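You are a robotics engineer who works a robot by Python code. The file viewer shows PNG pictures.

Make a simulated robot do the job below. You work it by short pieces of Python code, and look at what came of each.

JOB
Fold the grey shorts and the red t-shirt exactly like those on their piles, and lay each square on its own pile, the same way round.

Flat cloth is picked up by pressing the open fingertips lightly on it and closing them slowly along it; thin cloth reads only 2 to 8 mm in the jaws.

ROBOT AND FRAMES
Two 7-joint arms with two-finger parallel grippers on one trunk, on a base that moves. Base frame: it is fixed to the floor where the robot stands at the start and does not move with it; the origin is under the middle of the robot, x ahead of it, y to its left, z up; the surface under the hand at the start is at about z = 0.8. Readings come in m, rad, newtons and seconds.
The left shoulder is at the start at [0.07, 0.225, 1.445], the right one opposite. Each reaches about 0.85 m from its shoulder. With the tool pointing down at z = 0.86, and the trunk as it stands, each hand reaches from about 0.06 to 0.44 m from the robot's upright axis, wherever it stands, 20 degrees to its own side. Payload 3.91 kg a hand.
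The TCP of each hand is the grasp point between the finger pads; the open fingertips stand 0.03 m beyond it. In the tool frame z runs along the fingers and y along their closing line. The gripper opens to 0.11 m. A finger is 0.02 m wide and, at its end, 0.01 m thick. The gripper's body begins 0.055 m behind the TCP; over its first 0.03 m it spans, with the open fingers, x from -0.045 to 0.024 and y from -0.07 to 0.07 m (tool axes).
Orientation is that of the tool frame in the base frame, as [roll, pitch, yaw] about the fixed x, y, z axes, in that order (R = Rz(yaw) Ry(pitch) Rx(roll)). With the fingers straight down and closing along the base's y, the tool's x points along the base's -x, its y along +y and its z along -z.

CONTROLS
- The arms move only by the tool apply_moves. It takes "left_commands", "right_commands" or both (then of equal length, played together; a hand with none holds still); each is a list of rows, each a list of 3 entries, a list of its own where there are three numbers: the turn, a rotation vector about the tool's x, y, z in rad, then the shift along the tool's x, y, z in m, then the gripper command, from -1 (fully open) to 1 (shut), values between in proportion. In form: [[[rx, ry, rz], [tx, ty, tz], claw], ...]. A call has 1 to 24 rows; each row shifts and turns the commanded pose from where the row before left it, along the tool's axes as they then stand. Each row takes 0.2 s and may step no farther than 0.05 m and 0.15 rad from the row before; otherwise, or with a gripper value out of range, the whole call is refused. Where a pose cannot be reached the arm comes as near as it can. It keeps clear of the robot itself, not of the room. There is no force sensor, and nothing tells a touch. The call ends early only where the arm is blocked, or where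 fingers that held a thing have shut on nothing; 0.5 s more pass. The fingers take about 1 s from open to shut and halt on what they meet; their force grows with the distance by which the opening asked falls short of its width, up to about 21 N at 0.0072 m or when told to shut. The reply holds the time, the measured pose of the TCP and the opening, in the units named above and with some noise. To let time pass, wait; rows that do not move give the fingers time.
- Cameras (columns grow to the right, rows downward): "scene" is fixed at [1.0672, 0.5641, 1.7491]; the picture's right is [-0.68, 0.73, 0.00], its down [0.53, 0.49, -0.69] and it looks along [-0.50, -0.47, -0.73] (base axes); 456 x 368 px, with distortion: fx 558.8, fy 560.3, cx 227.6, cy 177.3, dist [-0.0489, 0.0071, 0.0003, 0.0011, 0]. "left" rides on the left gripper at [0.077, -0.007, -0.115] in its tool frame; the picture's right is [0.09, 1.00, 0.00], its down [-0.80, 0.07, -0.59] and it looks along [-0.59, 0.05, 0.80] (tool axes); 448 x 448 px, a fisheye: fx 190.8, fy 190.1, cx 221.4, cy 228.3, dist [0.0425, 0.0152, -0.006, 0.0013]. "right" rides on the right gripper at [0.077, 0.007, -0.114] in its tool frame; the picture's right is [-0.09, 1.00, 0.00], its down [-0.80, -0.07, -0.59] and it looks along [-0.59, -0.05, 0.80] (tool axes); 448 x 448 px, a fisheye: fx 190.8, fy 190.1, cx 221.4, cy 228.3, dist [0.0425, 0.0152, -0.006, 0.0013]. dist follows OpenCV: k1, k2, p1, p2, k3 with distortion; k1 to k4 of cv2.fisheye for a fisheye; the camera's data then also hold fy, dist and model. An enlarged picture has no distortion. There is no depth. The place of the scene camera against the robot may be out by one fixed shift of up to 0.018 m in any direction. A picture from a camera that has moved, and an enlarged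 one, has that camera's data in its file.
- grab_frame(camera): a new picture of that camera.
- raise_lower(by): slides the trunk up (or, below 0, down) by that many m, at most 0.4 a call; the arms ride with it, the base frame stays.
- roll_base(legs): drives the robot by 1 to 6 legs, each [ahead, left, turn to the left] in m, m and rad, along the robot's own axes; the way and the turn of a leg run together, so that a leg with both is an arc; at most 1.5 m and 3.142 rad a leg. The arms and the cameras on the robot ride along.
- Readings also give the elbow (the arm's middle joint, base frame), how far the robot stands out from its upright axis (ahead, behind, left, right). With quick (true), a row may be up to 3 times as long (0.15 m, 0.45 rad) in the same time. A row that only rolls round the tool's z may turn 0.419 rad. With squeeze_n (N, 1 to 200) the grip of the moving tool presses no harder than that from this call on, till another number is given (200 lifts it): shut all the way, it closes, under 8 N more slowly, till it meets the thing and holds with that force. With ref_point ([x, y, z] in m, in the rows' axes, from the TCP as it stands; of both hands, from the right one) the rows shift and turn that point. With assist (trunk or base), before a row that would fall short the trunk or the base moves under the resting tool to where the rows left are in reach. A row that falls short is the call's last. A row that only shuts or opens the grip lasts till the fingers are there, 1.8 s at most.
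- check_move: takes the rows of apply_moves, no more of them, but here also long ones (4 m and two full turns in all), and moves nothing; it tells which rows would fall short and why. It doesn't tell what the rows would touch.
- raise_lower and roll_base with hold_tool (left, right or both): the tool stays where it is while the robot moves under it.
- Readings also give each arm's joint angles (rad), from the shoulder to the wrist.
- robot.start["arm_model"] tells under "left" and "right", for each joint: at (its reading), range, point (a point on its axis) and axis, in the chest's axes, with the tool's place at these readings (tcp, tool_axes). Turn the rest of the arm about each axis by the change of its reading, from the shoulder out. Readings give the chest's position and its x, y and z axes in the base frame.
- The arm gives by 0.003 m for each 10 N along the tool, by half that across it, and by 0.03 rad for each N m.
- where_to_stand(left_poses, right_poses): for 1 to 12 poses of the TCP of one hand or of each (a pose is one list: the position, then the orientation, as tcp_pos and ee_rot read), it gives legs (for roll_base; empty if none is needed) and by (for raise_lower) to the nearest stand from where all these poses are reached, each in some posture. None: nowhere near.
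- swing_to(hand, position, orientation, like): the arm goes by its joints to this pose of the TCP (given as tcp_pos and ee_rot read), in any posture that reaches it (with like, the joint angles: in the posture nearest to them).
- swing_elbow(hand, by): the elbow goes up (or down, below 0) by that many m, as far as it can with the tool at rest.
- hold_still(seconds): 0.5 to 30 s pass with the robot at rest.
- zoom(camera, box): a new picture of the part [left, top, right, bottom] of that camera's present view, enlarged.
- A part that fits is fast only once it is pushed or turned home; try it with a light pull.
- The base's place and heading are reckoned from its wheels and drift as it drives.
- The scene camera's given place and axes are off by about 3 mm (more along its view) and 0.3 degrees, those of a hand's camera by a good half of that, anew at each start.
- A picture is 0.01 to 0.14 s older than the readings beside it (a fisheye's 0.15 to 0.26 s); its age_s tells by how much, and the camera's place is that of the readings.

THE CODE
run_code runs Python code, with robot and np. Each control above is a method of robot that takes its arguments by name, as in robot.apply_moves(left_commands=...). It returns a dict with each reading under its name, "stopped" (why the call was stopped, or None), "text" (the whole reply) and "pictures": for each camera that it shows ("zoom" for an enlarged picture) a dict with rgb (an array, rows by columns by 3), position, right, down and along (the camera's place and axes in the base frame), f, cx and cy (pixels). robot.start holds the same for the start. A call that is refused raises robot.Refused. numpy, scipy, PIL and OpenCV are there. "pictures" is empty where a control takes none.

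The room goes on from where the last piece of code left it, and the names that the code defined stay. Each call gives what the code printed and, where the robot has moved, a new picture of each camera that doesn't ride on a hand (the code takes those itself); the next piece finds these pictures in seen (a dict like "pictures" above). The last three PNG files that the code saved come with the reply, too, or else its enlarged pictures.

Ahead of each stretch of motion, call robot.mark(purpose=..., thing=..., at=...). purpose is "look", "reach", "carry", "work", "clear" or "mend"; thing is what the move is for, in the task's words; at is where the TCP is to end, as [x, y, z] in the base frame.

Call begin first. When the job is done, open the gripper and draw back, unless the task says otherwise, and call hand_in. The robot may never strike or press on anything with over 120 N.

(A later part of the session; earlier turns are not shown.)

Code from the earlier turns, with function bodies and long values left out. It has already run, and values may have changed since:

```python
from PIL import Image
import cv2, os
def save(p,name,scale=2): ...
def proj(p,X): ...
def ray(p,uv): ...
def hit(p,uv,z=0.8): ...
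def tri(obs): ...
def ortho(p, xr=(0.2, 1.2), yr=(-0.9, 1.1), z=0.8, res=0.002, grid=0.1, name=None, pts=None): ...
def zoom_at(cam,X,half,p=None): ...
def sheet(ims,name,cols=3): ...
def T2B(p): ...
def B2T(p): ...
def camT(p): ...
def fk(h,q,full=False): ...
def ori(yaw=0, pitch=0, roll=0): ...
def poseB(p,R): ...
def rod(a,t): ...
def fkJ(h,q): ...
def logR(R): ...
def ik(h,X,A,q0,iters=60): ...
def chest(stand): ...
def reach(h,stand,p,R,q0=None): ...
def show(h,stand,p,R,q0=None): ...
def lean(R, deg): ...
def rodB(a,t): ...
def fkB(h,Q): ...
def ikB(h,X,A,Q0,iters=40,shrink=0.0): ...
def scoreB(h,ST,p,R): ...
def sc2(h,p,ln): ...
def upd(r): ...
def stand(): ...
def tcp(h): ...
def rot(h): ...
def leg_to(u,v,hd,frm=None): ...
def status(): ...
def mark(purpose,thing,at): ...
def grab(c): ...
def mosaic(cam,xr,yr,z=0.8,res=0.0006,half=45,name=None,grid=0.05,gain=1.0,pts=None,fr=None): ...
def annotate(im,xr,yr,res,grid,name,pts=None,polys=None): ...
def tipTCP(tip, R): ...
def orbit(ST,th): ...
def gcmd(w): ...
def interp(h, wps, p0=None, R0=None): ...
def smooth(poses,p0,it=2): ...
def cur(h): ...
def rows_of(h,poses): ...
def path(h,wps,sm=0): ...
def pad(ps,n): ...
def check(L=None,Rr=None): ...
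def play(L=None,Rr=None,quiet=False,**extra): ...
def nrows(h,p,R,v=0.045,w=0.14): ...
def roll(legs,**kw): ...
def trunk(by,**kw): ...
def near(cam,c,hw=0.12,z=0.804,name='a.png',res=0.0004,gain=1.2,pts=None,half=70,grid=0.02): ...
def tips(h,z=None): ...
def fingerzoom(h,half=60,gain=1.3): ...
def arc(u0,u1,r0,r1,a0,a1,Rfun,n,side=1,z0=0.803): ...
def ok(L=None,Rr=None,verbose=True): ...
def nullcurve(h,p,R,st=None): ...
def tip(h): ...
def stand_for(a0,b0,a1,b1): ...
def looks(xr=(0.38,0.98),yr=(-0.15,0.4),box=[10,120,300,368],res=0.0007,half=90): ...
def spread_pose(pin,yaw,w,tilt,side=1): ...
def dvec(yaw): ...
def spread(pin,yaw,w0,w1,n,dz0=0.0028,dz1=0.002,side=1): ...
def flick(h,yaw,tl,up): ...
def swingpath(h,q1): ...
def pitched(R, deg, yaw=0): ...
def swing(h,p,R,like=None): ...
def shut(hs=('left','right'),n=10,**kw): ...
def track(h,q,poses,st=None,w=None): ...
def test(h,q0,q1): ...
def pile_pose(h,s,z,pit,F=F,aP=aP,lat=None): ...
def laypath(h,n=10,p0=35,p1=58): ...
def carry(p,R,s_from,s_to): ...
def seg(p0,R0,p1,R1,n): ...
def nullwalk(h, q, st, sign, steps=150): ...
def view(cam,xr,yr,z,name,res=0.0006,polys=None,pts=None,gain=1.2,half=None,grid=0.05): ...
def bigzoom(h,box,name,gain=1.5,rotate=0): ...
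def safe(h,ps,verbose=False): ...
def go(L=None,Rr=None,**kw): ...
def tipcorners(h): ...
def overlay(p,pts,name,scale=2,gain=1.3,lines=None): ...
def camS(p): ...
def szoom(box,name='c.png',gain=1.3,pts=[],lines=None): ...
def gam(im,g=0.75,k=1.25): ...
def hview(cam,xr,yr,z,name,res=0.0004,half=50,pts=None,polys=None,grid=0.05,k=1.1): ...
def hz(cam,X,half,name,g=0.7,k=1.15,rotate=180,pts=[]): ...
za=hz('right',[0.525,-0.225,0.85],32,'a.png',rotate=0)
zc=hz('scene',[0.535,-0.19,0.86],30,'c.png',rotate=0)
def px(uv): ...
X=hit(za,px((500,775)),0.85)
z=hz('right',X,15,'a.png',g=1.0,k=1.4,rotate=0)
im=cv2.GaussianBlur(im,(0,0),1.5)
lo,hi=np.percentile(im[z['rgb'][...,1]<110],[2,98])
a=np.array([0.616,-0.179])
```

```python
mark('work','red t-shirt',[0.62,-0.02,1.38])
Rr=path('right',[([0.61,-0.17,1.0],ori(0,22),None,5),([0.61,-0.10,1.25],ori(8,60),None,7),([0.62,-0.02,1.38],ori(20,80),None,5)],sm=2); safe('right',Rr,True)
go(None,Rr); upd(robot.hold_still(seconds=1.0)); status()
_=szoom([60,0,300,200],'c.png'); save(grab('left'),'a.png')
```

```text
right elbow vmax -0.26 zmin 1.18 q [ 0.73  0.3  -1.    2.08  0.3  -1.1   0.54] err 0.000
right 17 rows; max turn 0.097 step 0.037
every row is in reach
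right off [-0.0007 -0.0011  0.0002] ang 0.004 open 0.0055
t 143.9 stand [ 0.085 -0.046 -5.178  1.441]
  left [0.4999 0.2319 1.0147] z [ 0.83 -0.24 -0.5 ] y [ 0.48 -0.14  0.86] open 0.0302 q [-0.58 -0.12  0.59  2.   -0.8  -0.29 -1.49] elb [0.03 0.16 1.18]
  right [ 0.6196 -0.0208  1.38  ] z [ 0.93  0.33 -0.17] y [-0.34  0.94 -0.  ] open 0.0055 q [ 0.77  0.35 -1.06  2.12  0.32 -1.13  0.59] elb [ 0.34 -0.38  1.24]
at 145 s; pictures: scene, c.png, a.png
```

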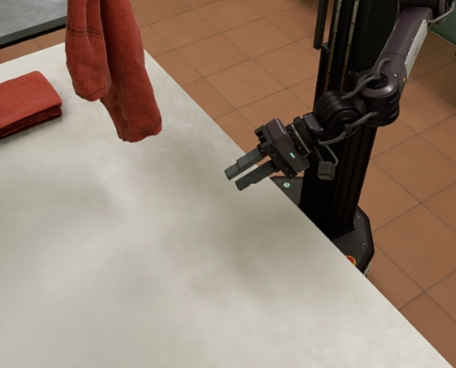

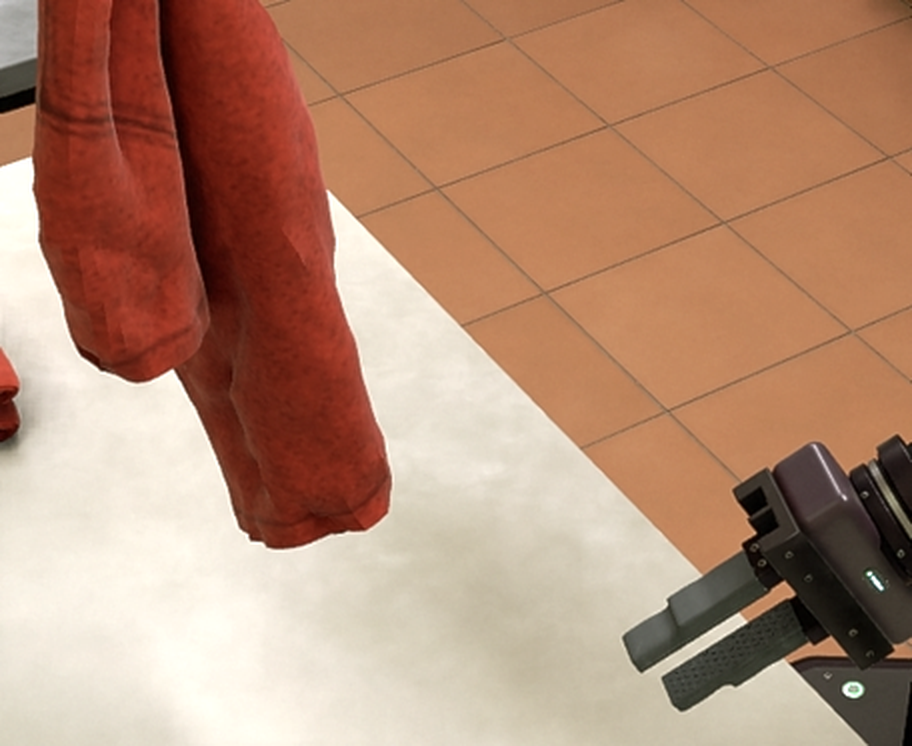

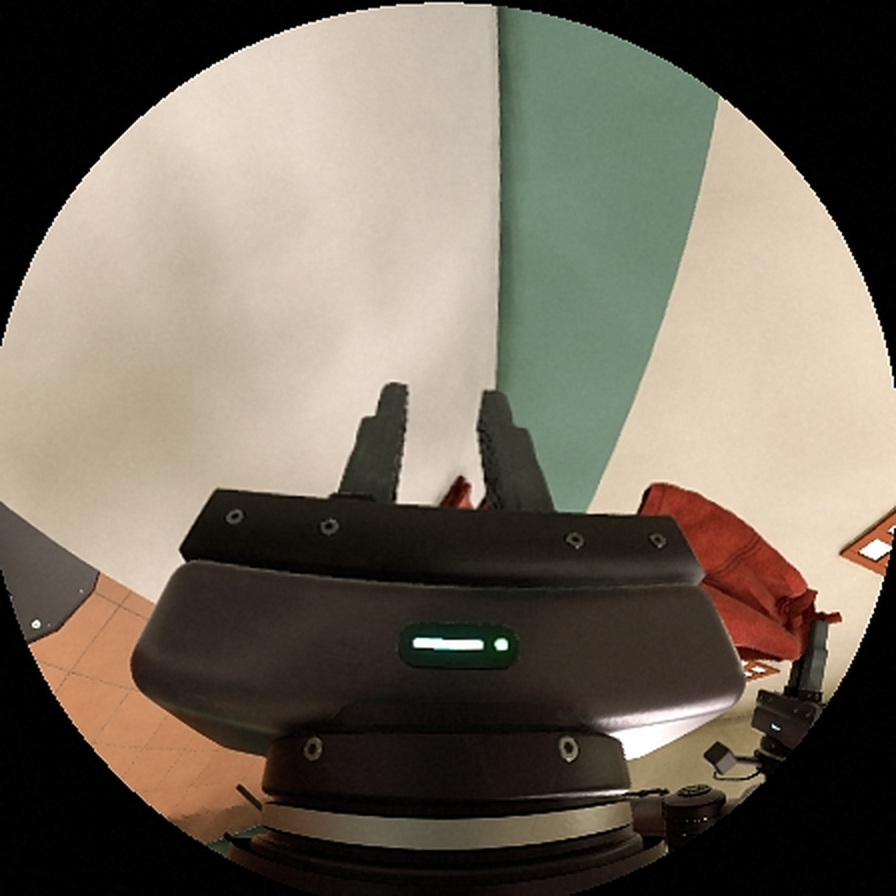

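```python
save(grab('right'),'a.png')
z=robot.zoom(camera='left',box=[315,230,425,340])['pictures']['zoom']; z['rgb']=gam(z['rgb']); save(z,'b.png')
z=robot.zoom(camera='right',box=[130,110,320,300])['pictures']['zoom']; z['rgb']=gam(z['rgb']); save(z,'c.png')
```

```text
at 148 s; pictures: a.png, b.png, c.png
```

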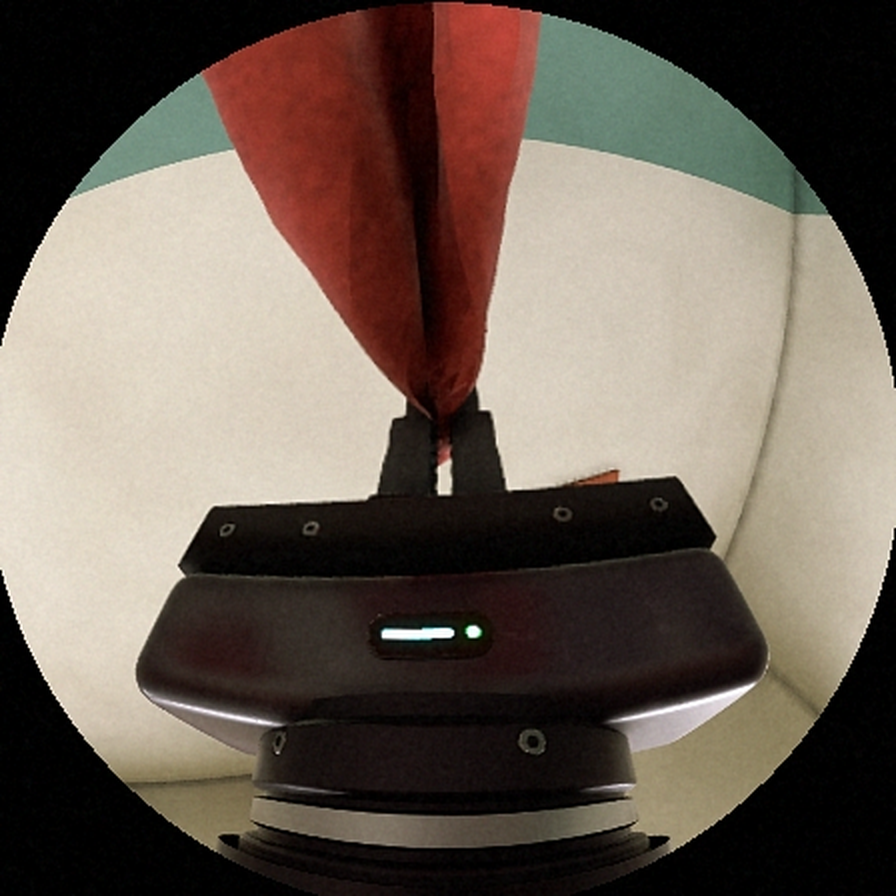

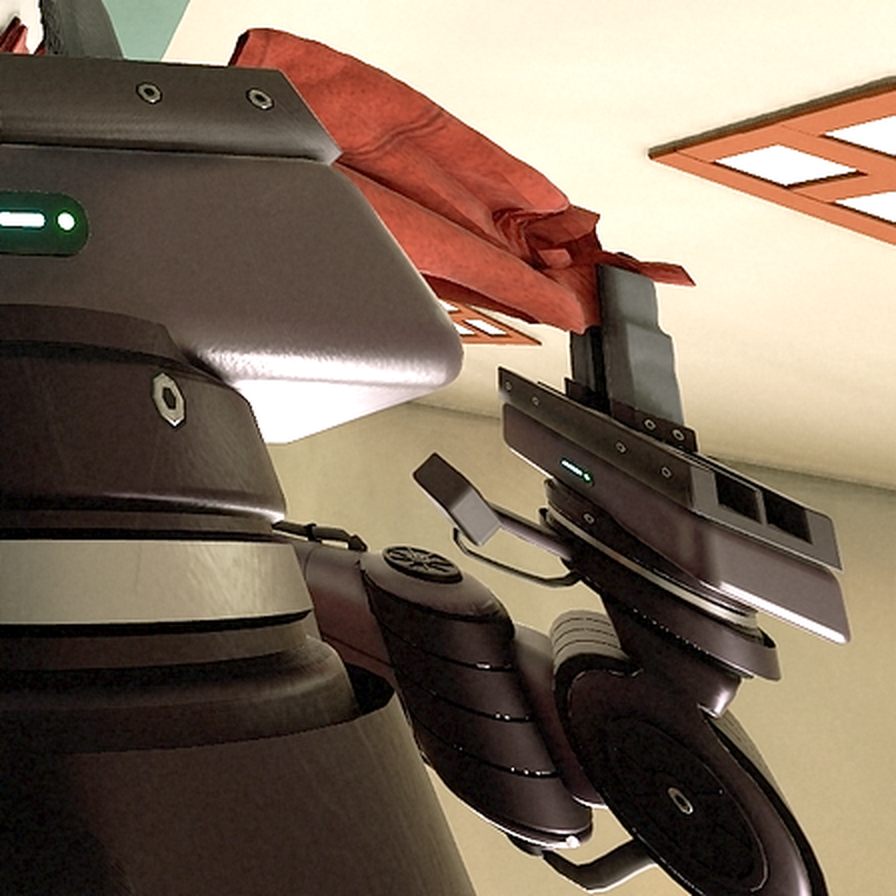

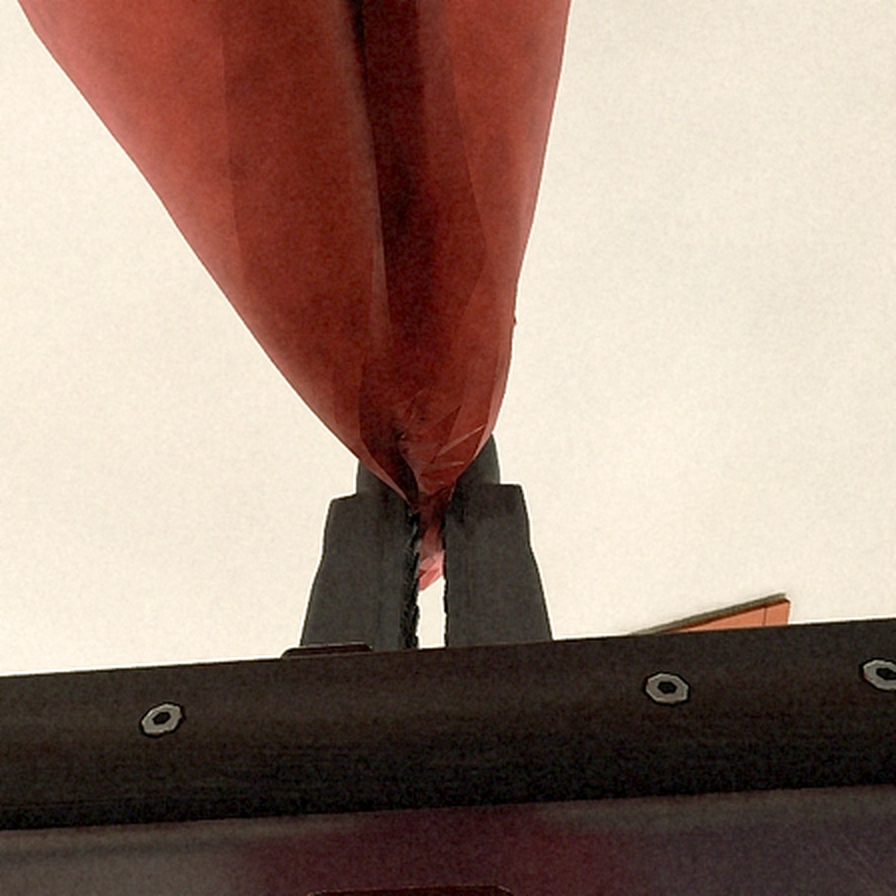

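```python
mark('reach','red t-shirt',[0.6,0.16,1.2])
roll([leg_to(0.085,0.11,0)])
Rl=ori(-50,90); pl=np.array([0.50,0.37,1.2]); Rr_=ori(55,80); pr=np.array([0.58,0.08,1.32])
n=max(nrows('left',pl,Rl),nrows('right',pr,Rr_))
L=path('left',[(pl,Rl,gcmd(0.07),n)]); Rr=path('right',[(pr,Rr_,None,n)]); safe('left',L,True); safe('right',Rr,True)
go(L,Rr); upd(robot.hold_still(seconds=1.0)); status()
_=szoom([60,0,300,220],'c.png'); save(grab('left'),'a.png'); Image.open('a.png').rotate(180).save('a.png')
```

```text
left elbow vmax 0.41 zmin 9.00 q [-0.24  0.2   0.71  1.93 -1.46  0.28  0.33] err 0.000
right elbow vmax -0.20 zmin 1.19 q [ 0.29  0.62 -0.28  2.18 -0.78 -0.24  0.99] err 0.000
left 12 rows; max turn 0.131 step 0.016
right 12 rows; max turn 0.043 step 0.011
every row is in reach
left off [-0.0002 -0.0013 -0.0003] ang 0.004 open 0.0702
right off [-0.0005 -0.0017  0.    ] ang 0.004 open 0.0052
t 154.6 stand [0.085 0.113 0.035 1.441]
  left [0.5    0.3687 1.1997] z [ 0.64 -0.77 -0.  ] y [0.77 0.64 0.  ] open 0.0702 q [-0.42  0.38  0.59  2.01 -1.17  0.43  0.4 ] elb [0.06 0.46 1.18]
  right [0.5796 0.0783 1.3199] z [ 0.57  0.81 -0.18] y [-0.82  0.58  0.  ] open 0.0052 q [ 0.27  0.65 -0.27  2.22 -0.76 -0.24  1.01] elb [ 0.24 -0.29  1.21]
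at 155 s; pictures: scene, c.png, a.png
```

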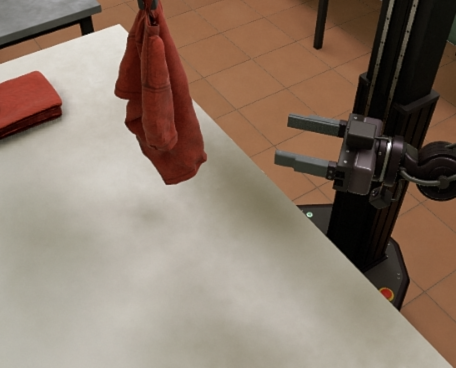

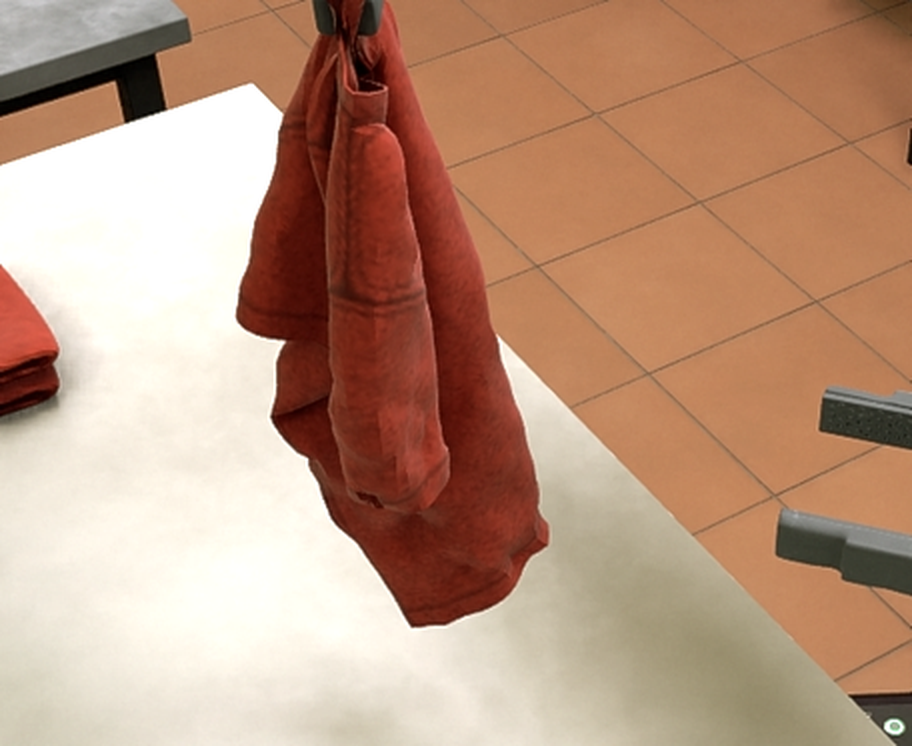

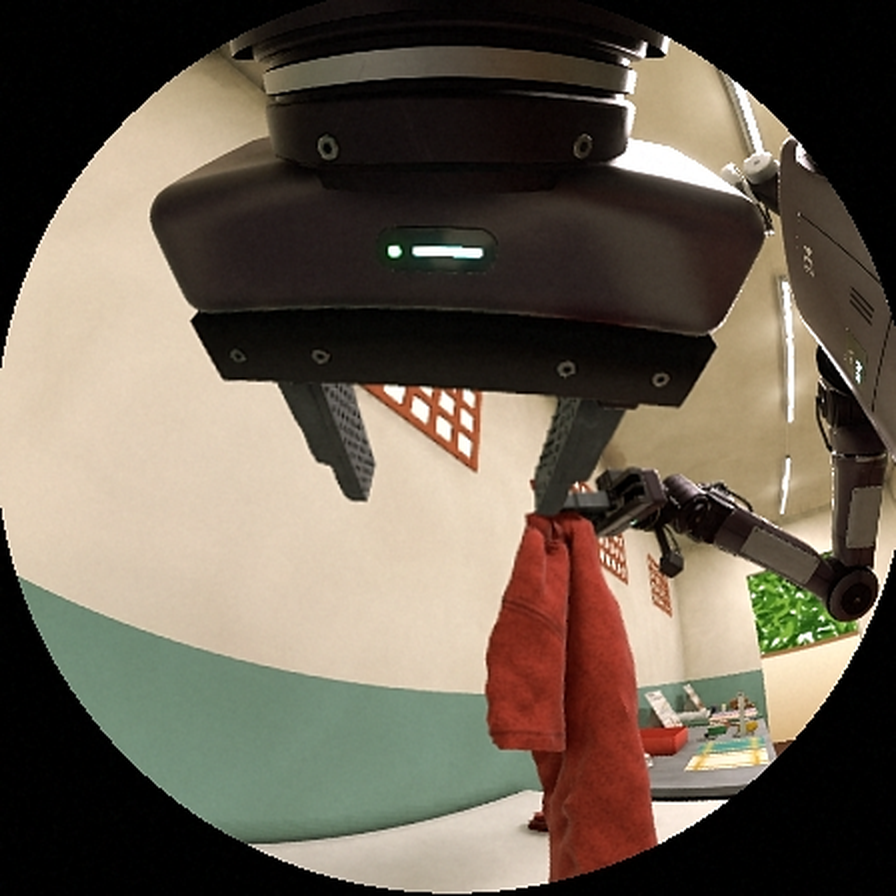

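```python
zs=szoom([128,0,200,100],'c.png',1.5)
zl=camT(robot.zoom(camera='left',box=[140,100,215,215])['pictures']['zoom']); z2=dict(zl); z2['rgb']=gam(zl['rgb'],0.8,1.15); overlay(z2,[],'a.png',2,1.0)
zs2=szoom([150,0,190,42],'b.png',1.8)
```

```text
at 155 s; pictures: c.png, a.png, b.png
```

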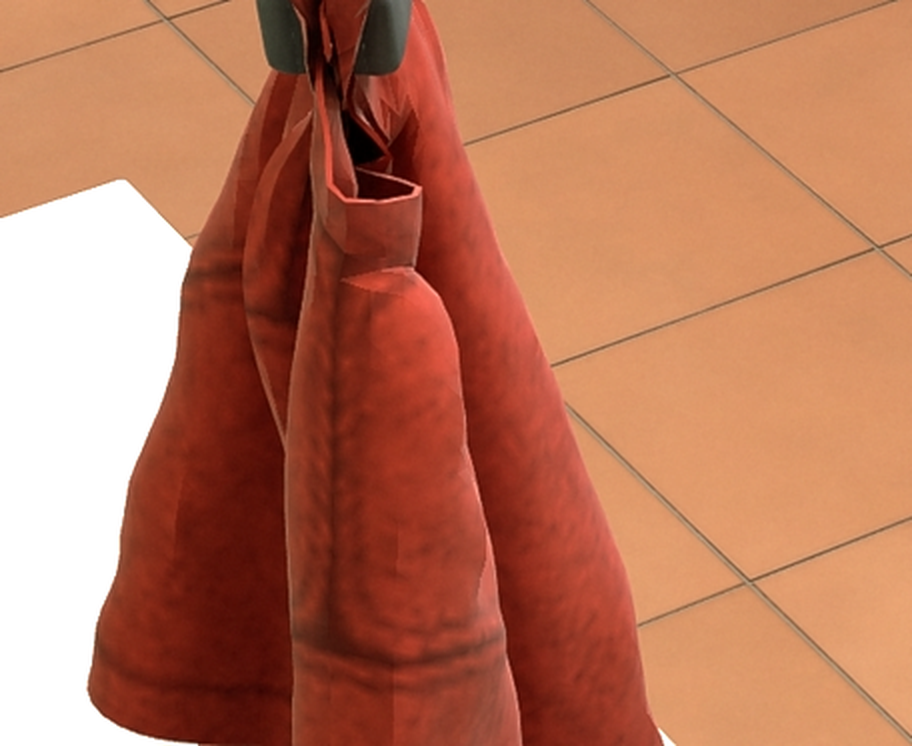

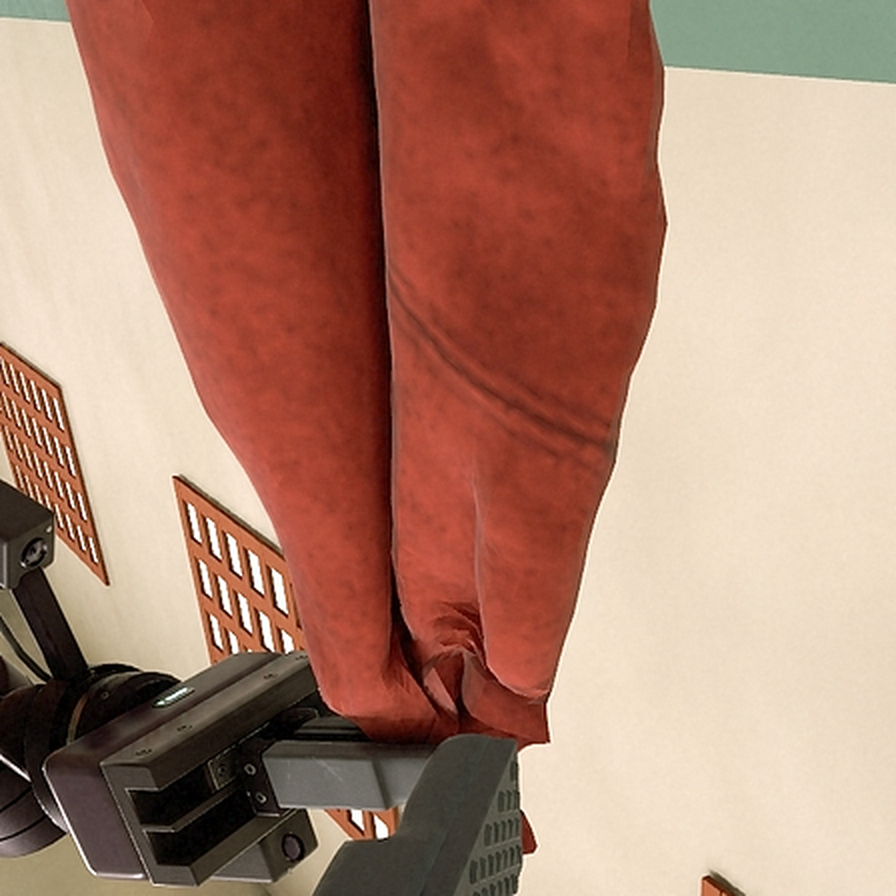

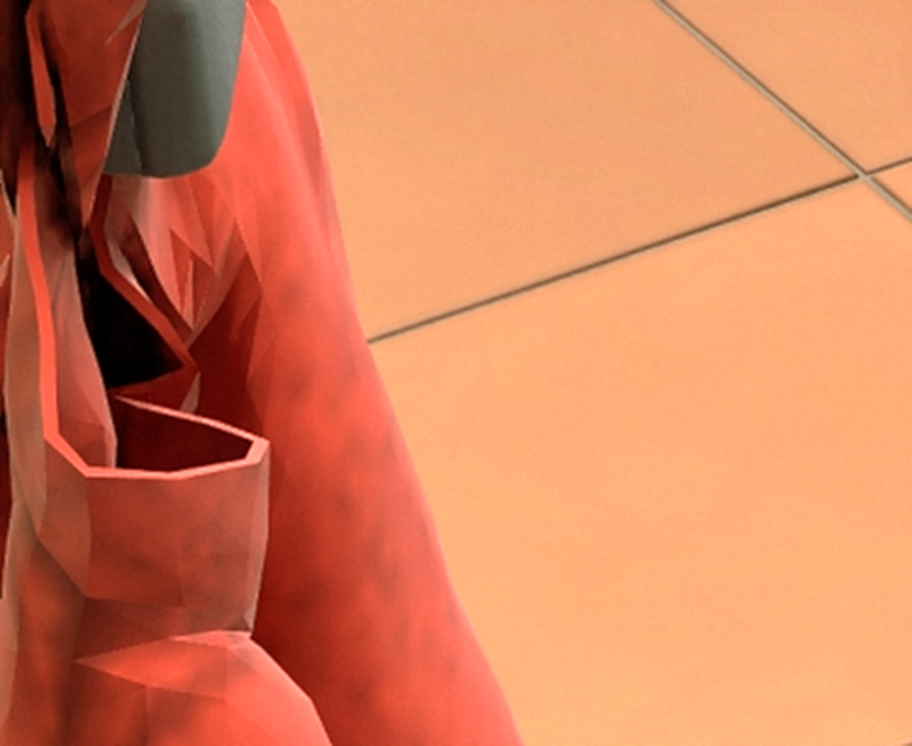

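```python
print('seam end',tri([(zs,px((332,640))),(zl,px((612,440)))]))
print('collar',tri([(zs,px((345,200))),(zl,px((548,742)))]), tri([(zs,px((420,190))),(zl,px((490,735)))]))
for yw,pt in [(95,50),(105,40),(115,30),(125,20)]:
    R_=ori(yw,pt); ps=path('right',[([0.56,0.06,1.31],R_,None,12)]); safe('right',ps,True); print(yw,pt,ok(None,ps,False))
for yw in (-75,-90,-105):
    R_=ori(yw,90); d=R_[:,2]; ps=path('left',[(np.array([0.56,0.12,1.19])-0.12*d,R_,None,9),([0.56,0.12,1.19],R_,None,4)]); safe('left',ps,True); print(yw,ok(ps,None,False))
```

```text
seam end (array([0.63131038, 0.13792142, 1.205315  ]), array([0.0008, 0.0008]))
collar (array([0.61194376, 0.12926985, 1.30070118]), array([0.0014, 0.0014])) (array([0.59303344, 0.12531284, 1.29496643]), array([0.0019, 0.0019]))
right elbow vmax -0.29 zmin 1.23 q [ 1.13  0.71 -0.78  1.73 -1.45  0.33  0.89] err 0.000
95 50 True
right elbow vmax -0.29 zmin 1.24 q [ 1.48  0.68 -1.17  1.62 -1.45  0.48  0.77] err 0.000
105 40 True
right elbow vmax -0.26 zmin 1.24 q [ 1.74  0.58 -1.48  1.54 -1.46  0.58  0.63] err 0.000
115 30 True
right elbow vmax -0.23 zmin 1.23 q [ 1.95  0.46 -1.73  1.52 -1.43  0.65  0.5 ] err 0.000
125 20 True
left elbow vmax 0.48 zmin 9.00 q [ 0.13  0.29 -0.15  1.71 -1.13  0.19  0.33] err 0.000
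-75 True
left elbow vmax 0.51 zmin 1.19 q [ 0.39  0.38 -0.33  1.47 -1.29  0.41  0.29] err 0.000
-90 True
left elbow vmax 0.53 zmin 1.26 q [ 0.77  0.49 -0.82  1.21 -1.29  0.82  0.2 ] err 0.000
-105 True
at 155 s; pictures: scene
```

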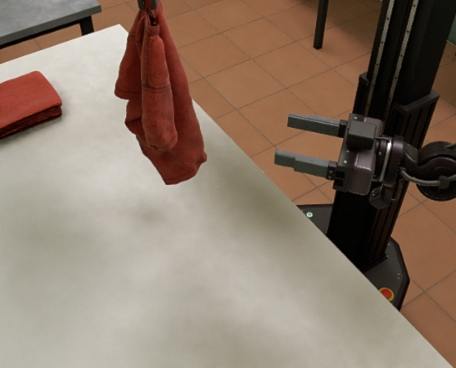

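```python
Rl=ori(-88,90); Rr_=ori(110,35)
L=path('left',[([0.54,0.28,1.22],Rl,gcmd(0.07),10)]); Rr=path('right',[([0.56,0.05,1.32],Rr_,None,10)])
go(L,Rr); upd(robot.hold_still(seconds=1.0)); status()
zs=szoom([140,0,250,130],'c.png',1.5)
zl=camT(robot.zoom(camera='left',box=[150,60,290,220])['pictures']['zoom']); z2=dict(zl); z2['rgb']=gam(zl['rgb'],0.8,1.15); overlay(z2,[],'a.png',2,1.0)
```

```text
left 10 rows; max turn 0.066 step 0.010
right 10 rows; max turn 0.122 step 0.004
every row is in reach
left off [-0.0002 -0.001  -0.0006] ang 0.003 open 0.0702
right off [-0.0001 -0.0019 -0.0005] ang 0.001 open 0.0052
t 158.3 stand [0.085 0.113 0.035 1.441]
  left [0.5405 0.2788 1.2192] z [ 0.03 -1.    0.  ] y [ 1.    0.03 -0.  ] open 0.0702 q [ 0.25  0.85 -0.23  1.64 -1.22  0.82  0.38] elb [0.23 0.56 1.25]
  right [0.5601 0.0484 1.3198] z [-0.2   0.54 -0.82] y [-0.94 -0.34 -0.  ] open 0.0052 q [ 1.66  0.69 -1.35  1.64 -1.45  0.57  0.72] elb [ 0.4  -0.29  1.47]
at 159 s; pictures: scene, c.png, a.png
```

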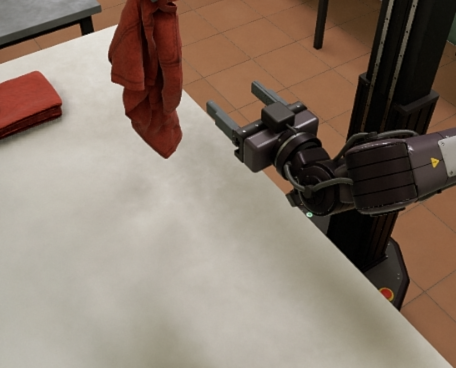

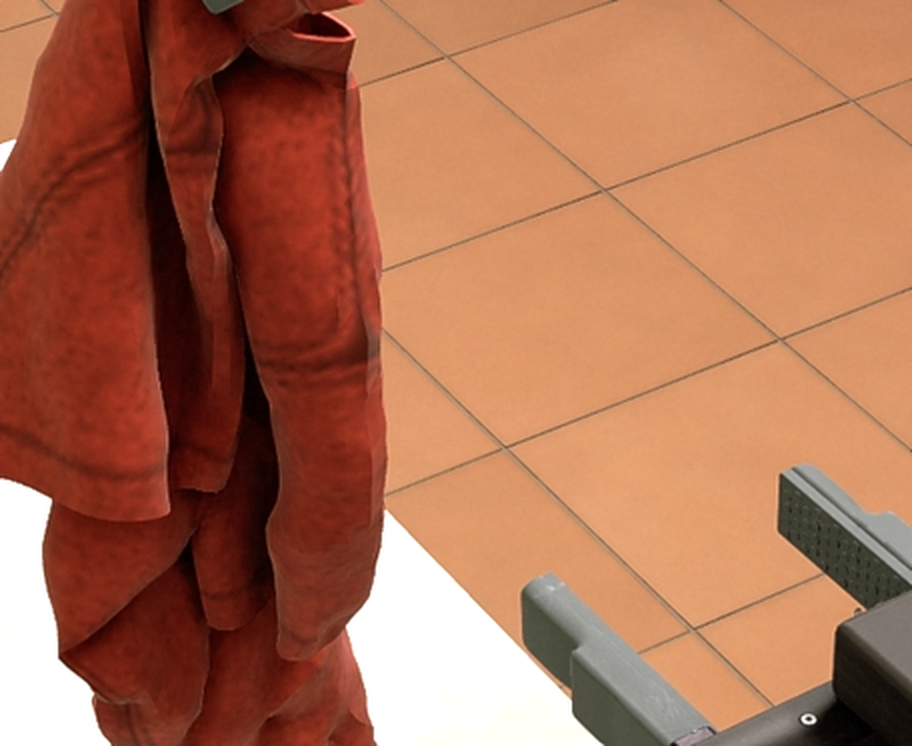

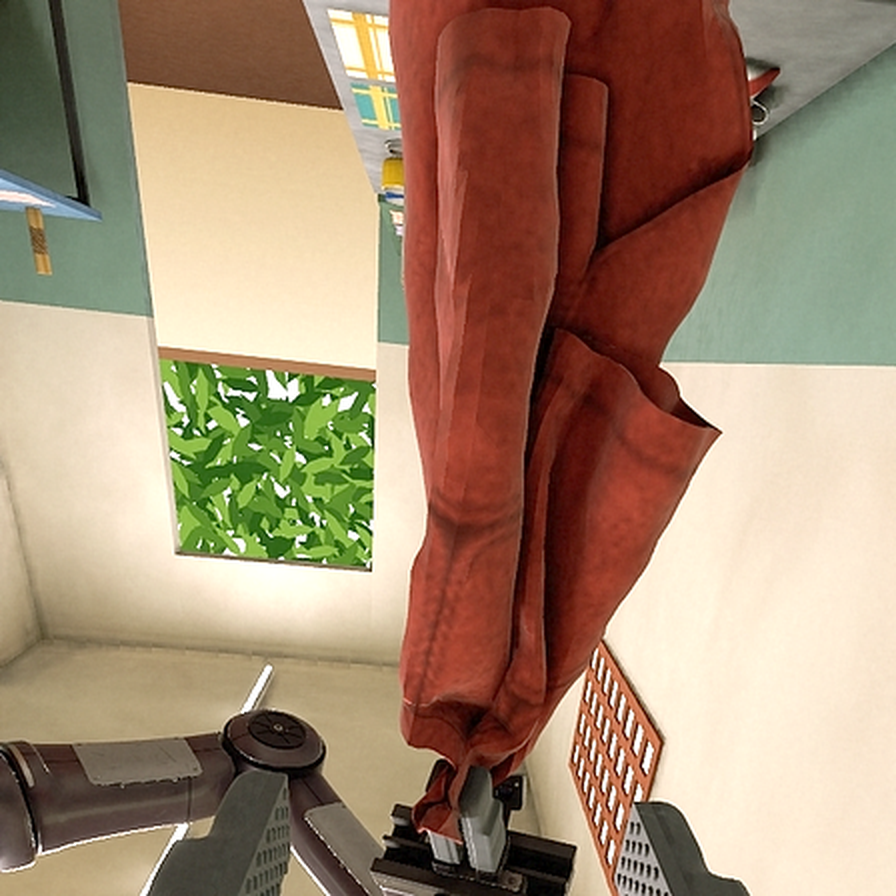

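```python
A,ra=tri([(zs,px((367,345))),(zl,px((457,527)))]); B,rb=tri([(zs,px((350,85))),(zl,px((412,700)))]); print(A,ra,B,rb,np.linalg.norm(A-B))
for uv in [(430,510),(523,510)]:
    d=ray(zl,px(uv)); t=(A[1]-0.015-zl['position'][1])/d[1]; print('edge',np.round(zl['position']+t*d,3))
g=A+(B-A)/np.linalg.norm(B-A)*0.018
Rl=ori(-85,90); d=Rl[:,2]
pg=g+d*0.02-0.03*d+np.array([0.003,0,0]); print(pg)
mark('reach','red t-shirt',pg)
go(path('left',[(pg-0.06*d,Rl,gcmd(0.06),4),(pg,Rl,None,4)]),None)
zs=szoom([140,0,250,130],'c.png',1.5)
zl=camT(robot.zoom(camera='left',box=[150,110,290,250])['pictures']['zoom']); z2=dict(zl); z2['rgb']=gam(zl['rgb'],0.8,1.15); overlay(z2,[],'a.png',2,1.0)
```

```text
[0.5445167  0.08679348 1.19005564] [0.0001 0.0001] [0.53216486 0.06536661 1.26214876] [0.0002 0.0002] 0.07621742913169248
edge [0.535 0.072 1.188]
edge [0.569 0.072 1.185]
[0.54372805 0.09169512 1.20708161]
left 8 rows; max turn 0.013 step 0.032
every row is in reach
left off [-0.0005 -0.0011 -0.0005] ang 0.003 open 0.0598
at 161 s; pictures: scene, c.png, a.png
```

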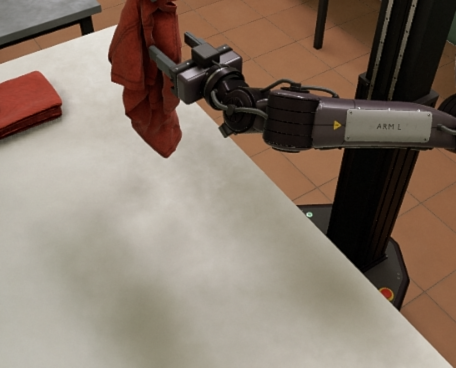

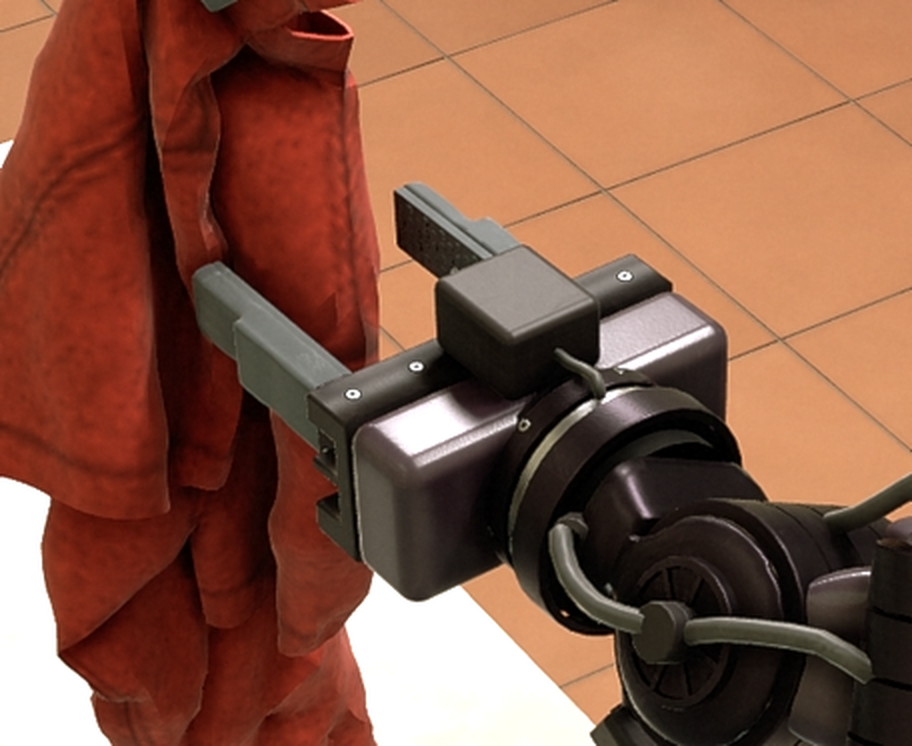

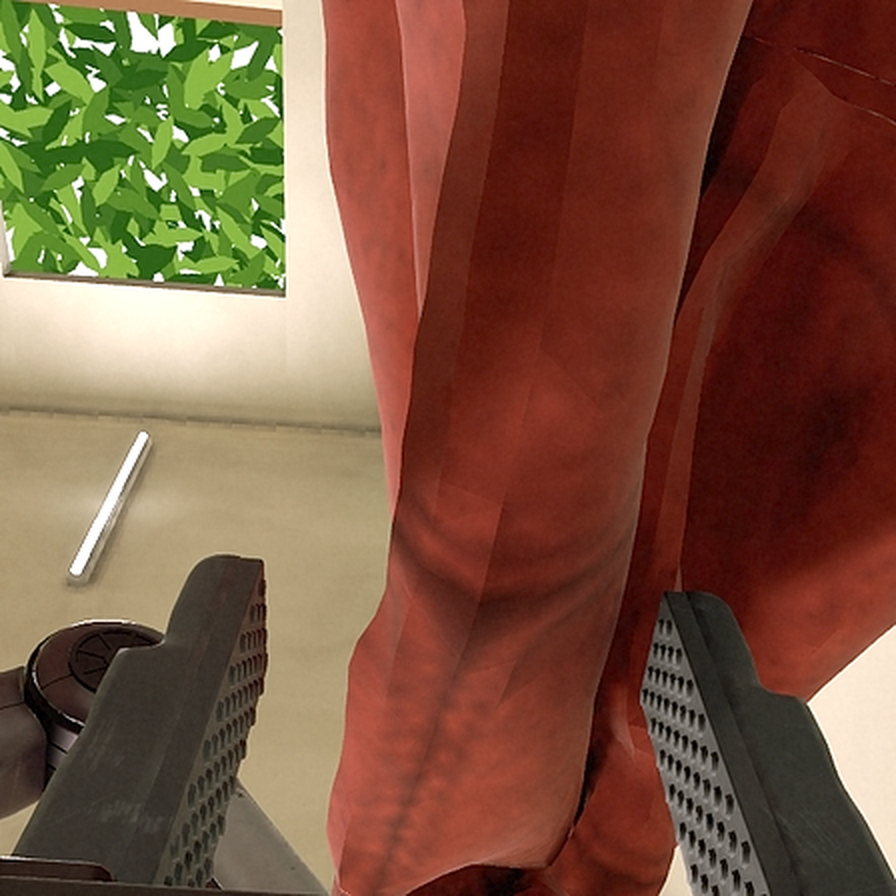

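```python
shut(('left',),6); status()
zs=szoom([140,0,250,130],'c.png',1.5)
zl=camT(robot.zoom(camera='left',box=[170,150,270,250])['pictures']['zoom']); z2=dict(zl); z2['rgb']=gam(zl['rgb'],0.7,1.25); overlay(z2,[],'a.png',2,1.0)
```

```text
left off [-0.0006 -0.0013  0.0002] ang 0.005 open 0.0031
t 168.8 stand [0.085 0.113 0.035 1.441]
  left [0.5431 0.0904 1.2073] z [ 0.08 -1.    0.  ] y [ 1.    0.08 -0.  ] open 0.0031 q [ 0.28  0.48 -0.44  1.75 -0.98  0.36  0.49] elb [0.25 0.47 1.19]
  right [0.5599 0.0473 1.3197] z [-0.2   0.54 -0.82] y [-0.94 -0.34  0.  ] open 0.0052 q [ 1.66  0.69 -1.35  1.64 -1.45  0.57  0.72] elb [ 0.4  -0.29  1.47]
at 169 s; pictures: scene, c.png, a.png
```

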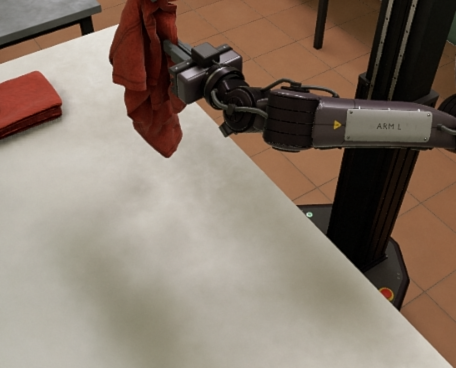

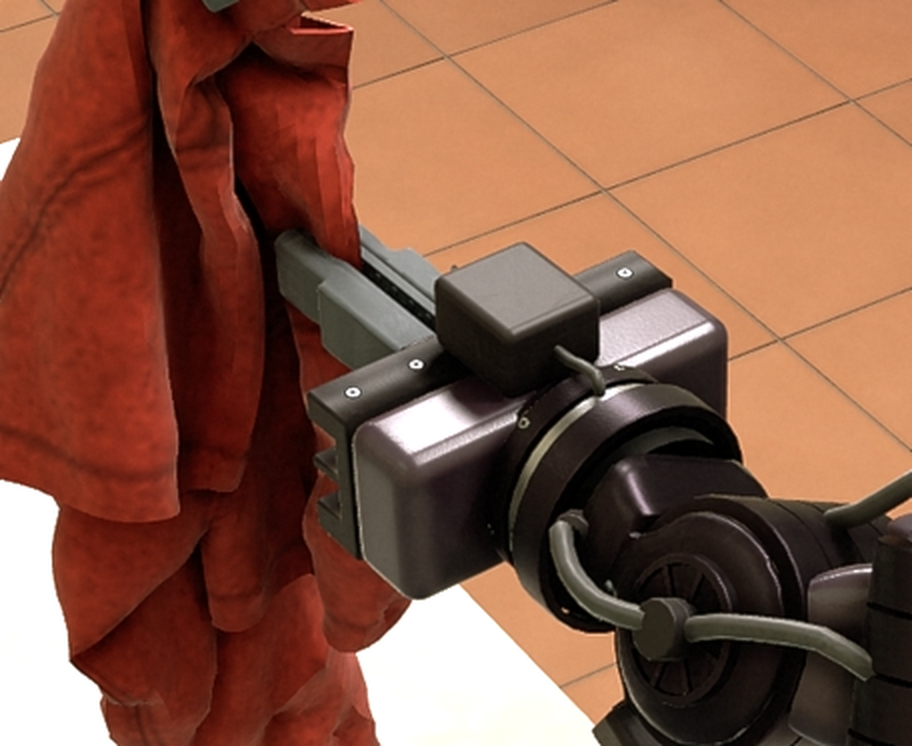

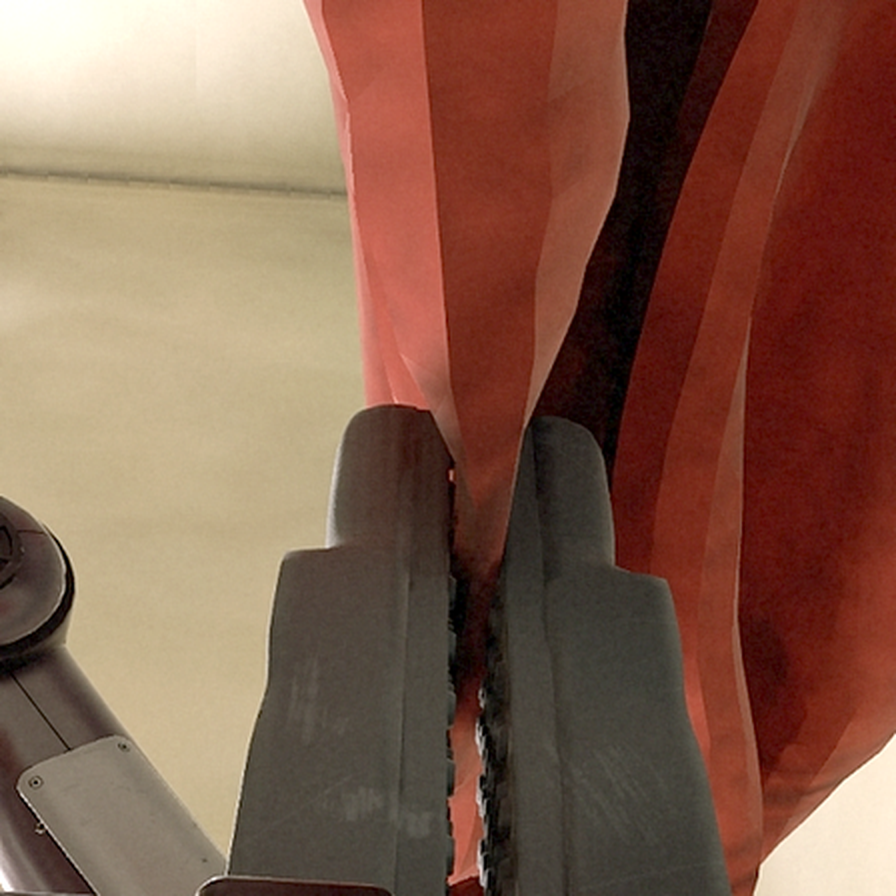

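```python
mark('work','red t-shirt',[0.55,0.14,1.38])
R1=ori(-88,50); R2=ori(-88,35); Rr0=rot('right'); Rr2=ori(85,90)
L=path('left',[(tipTCP([0.55,0.115,1.29],R1),R1,None,6),(None,None,None,3),(tipTCP([0.55,0.12,1.35],R2),R2,None,5)])
Rr=path('right',[(tipTCP([0.55,0.02,1.285],Rr0),Rr0,None,6),(None,None,gcmd(0.06),3),([0.55,-0.08,1.31],ori(100,50),None,4),([0.54,-0.15,1.16],Rr2,None,6)])
safe('left',L,True); safe('right',Rr,True)
go(L,Rr); upd(robot.hold_still(seconds=1.0)); status()
zs=szoom([110,0,260,190],'c.png',1.5)
save(grab('right'),'a.png'); Image.open('a.png').rotate(180).save('a.png')
```

```text
left elbow vmax 0.51 zmin 1.20 q [ 1.6   0.64 -1.1   1.76 -1.47  0.34  1.27] err 0.000
right elbow vmax -0.29 zmin 1.43 q [ 0.67  1.24 -1.2   1.45 -0.27  1.29  0.76] err 0.000
left 19 rows; max turn 0.117 step 0.019
right 19 rows; max turn 0.124 step 0.028
every row is in reach
left off [-0.0004 -0.0019  0.0005] ang 0.004 open 0.0029
right off [-0.0015 -0.0031 -0.0003] ang 0.002 open 0.0603
t 174.9 stand [0.085 0.113 0.035 1.442]
  left [0.5496 0.1349 1.3749] z [ 0.02 -0.57 -0.82] y [ 1.    0.04 -0.  ] open 0.0029 q [ 1.61  0.65 -1.09  1.81 -1.46  0.35  1.31] elb [0.4  0.51 1.46]
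  right [ 0.5393 -0.1537  1.159 ] z [ 0.09  1.   -0.  ] y [-1.    0.09 -0.  ] open 0.0603 q [ 0.75  1.29 -1.37  1.5  -0.02  1.3   0.92] elb [ 0.23 -0.39  1.37]
at 176 s; pictures: scene, c.png, a.png
```

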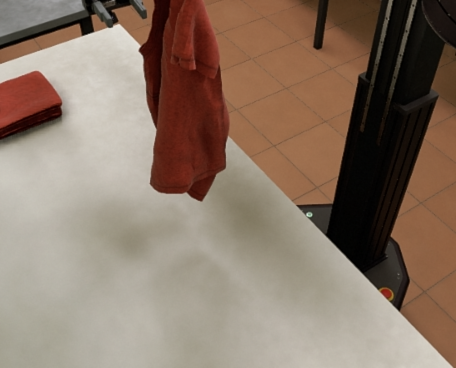

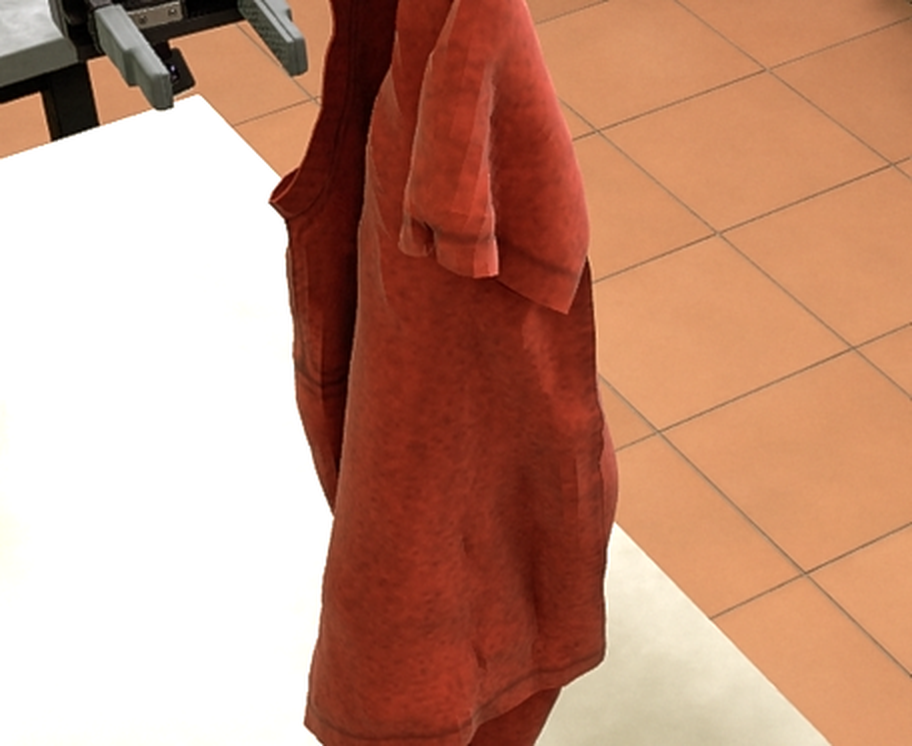

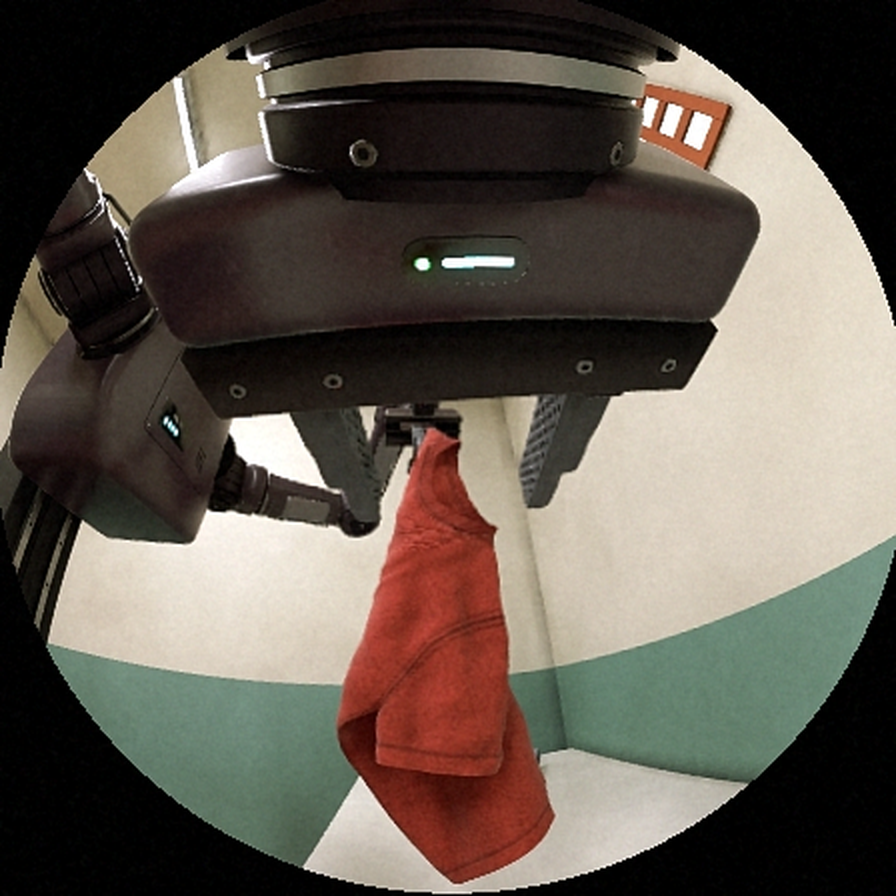

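```python
def hzoom(cam,box,name,g=0.8,k=1.15,pts=[],lines=None):
    z=camT(robot.zoom(camera=cam,box=[int(b) for b in box])['pictures']['zoom']); z2=dict(z); z2['rgb']=gam(z['rgb'],g,k); overlay(z2,pts,name,2,1.0,lines); return z
zr=hzoom('right',[170,100,290,235],'a.png')
zs=szoom([120,20,200,120],'c.png',1.9)
```

```text
at 178 s; pictures: a.png, c.png
```

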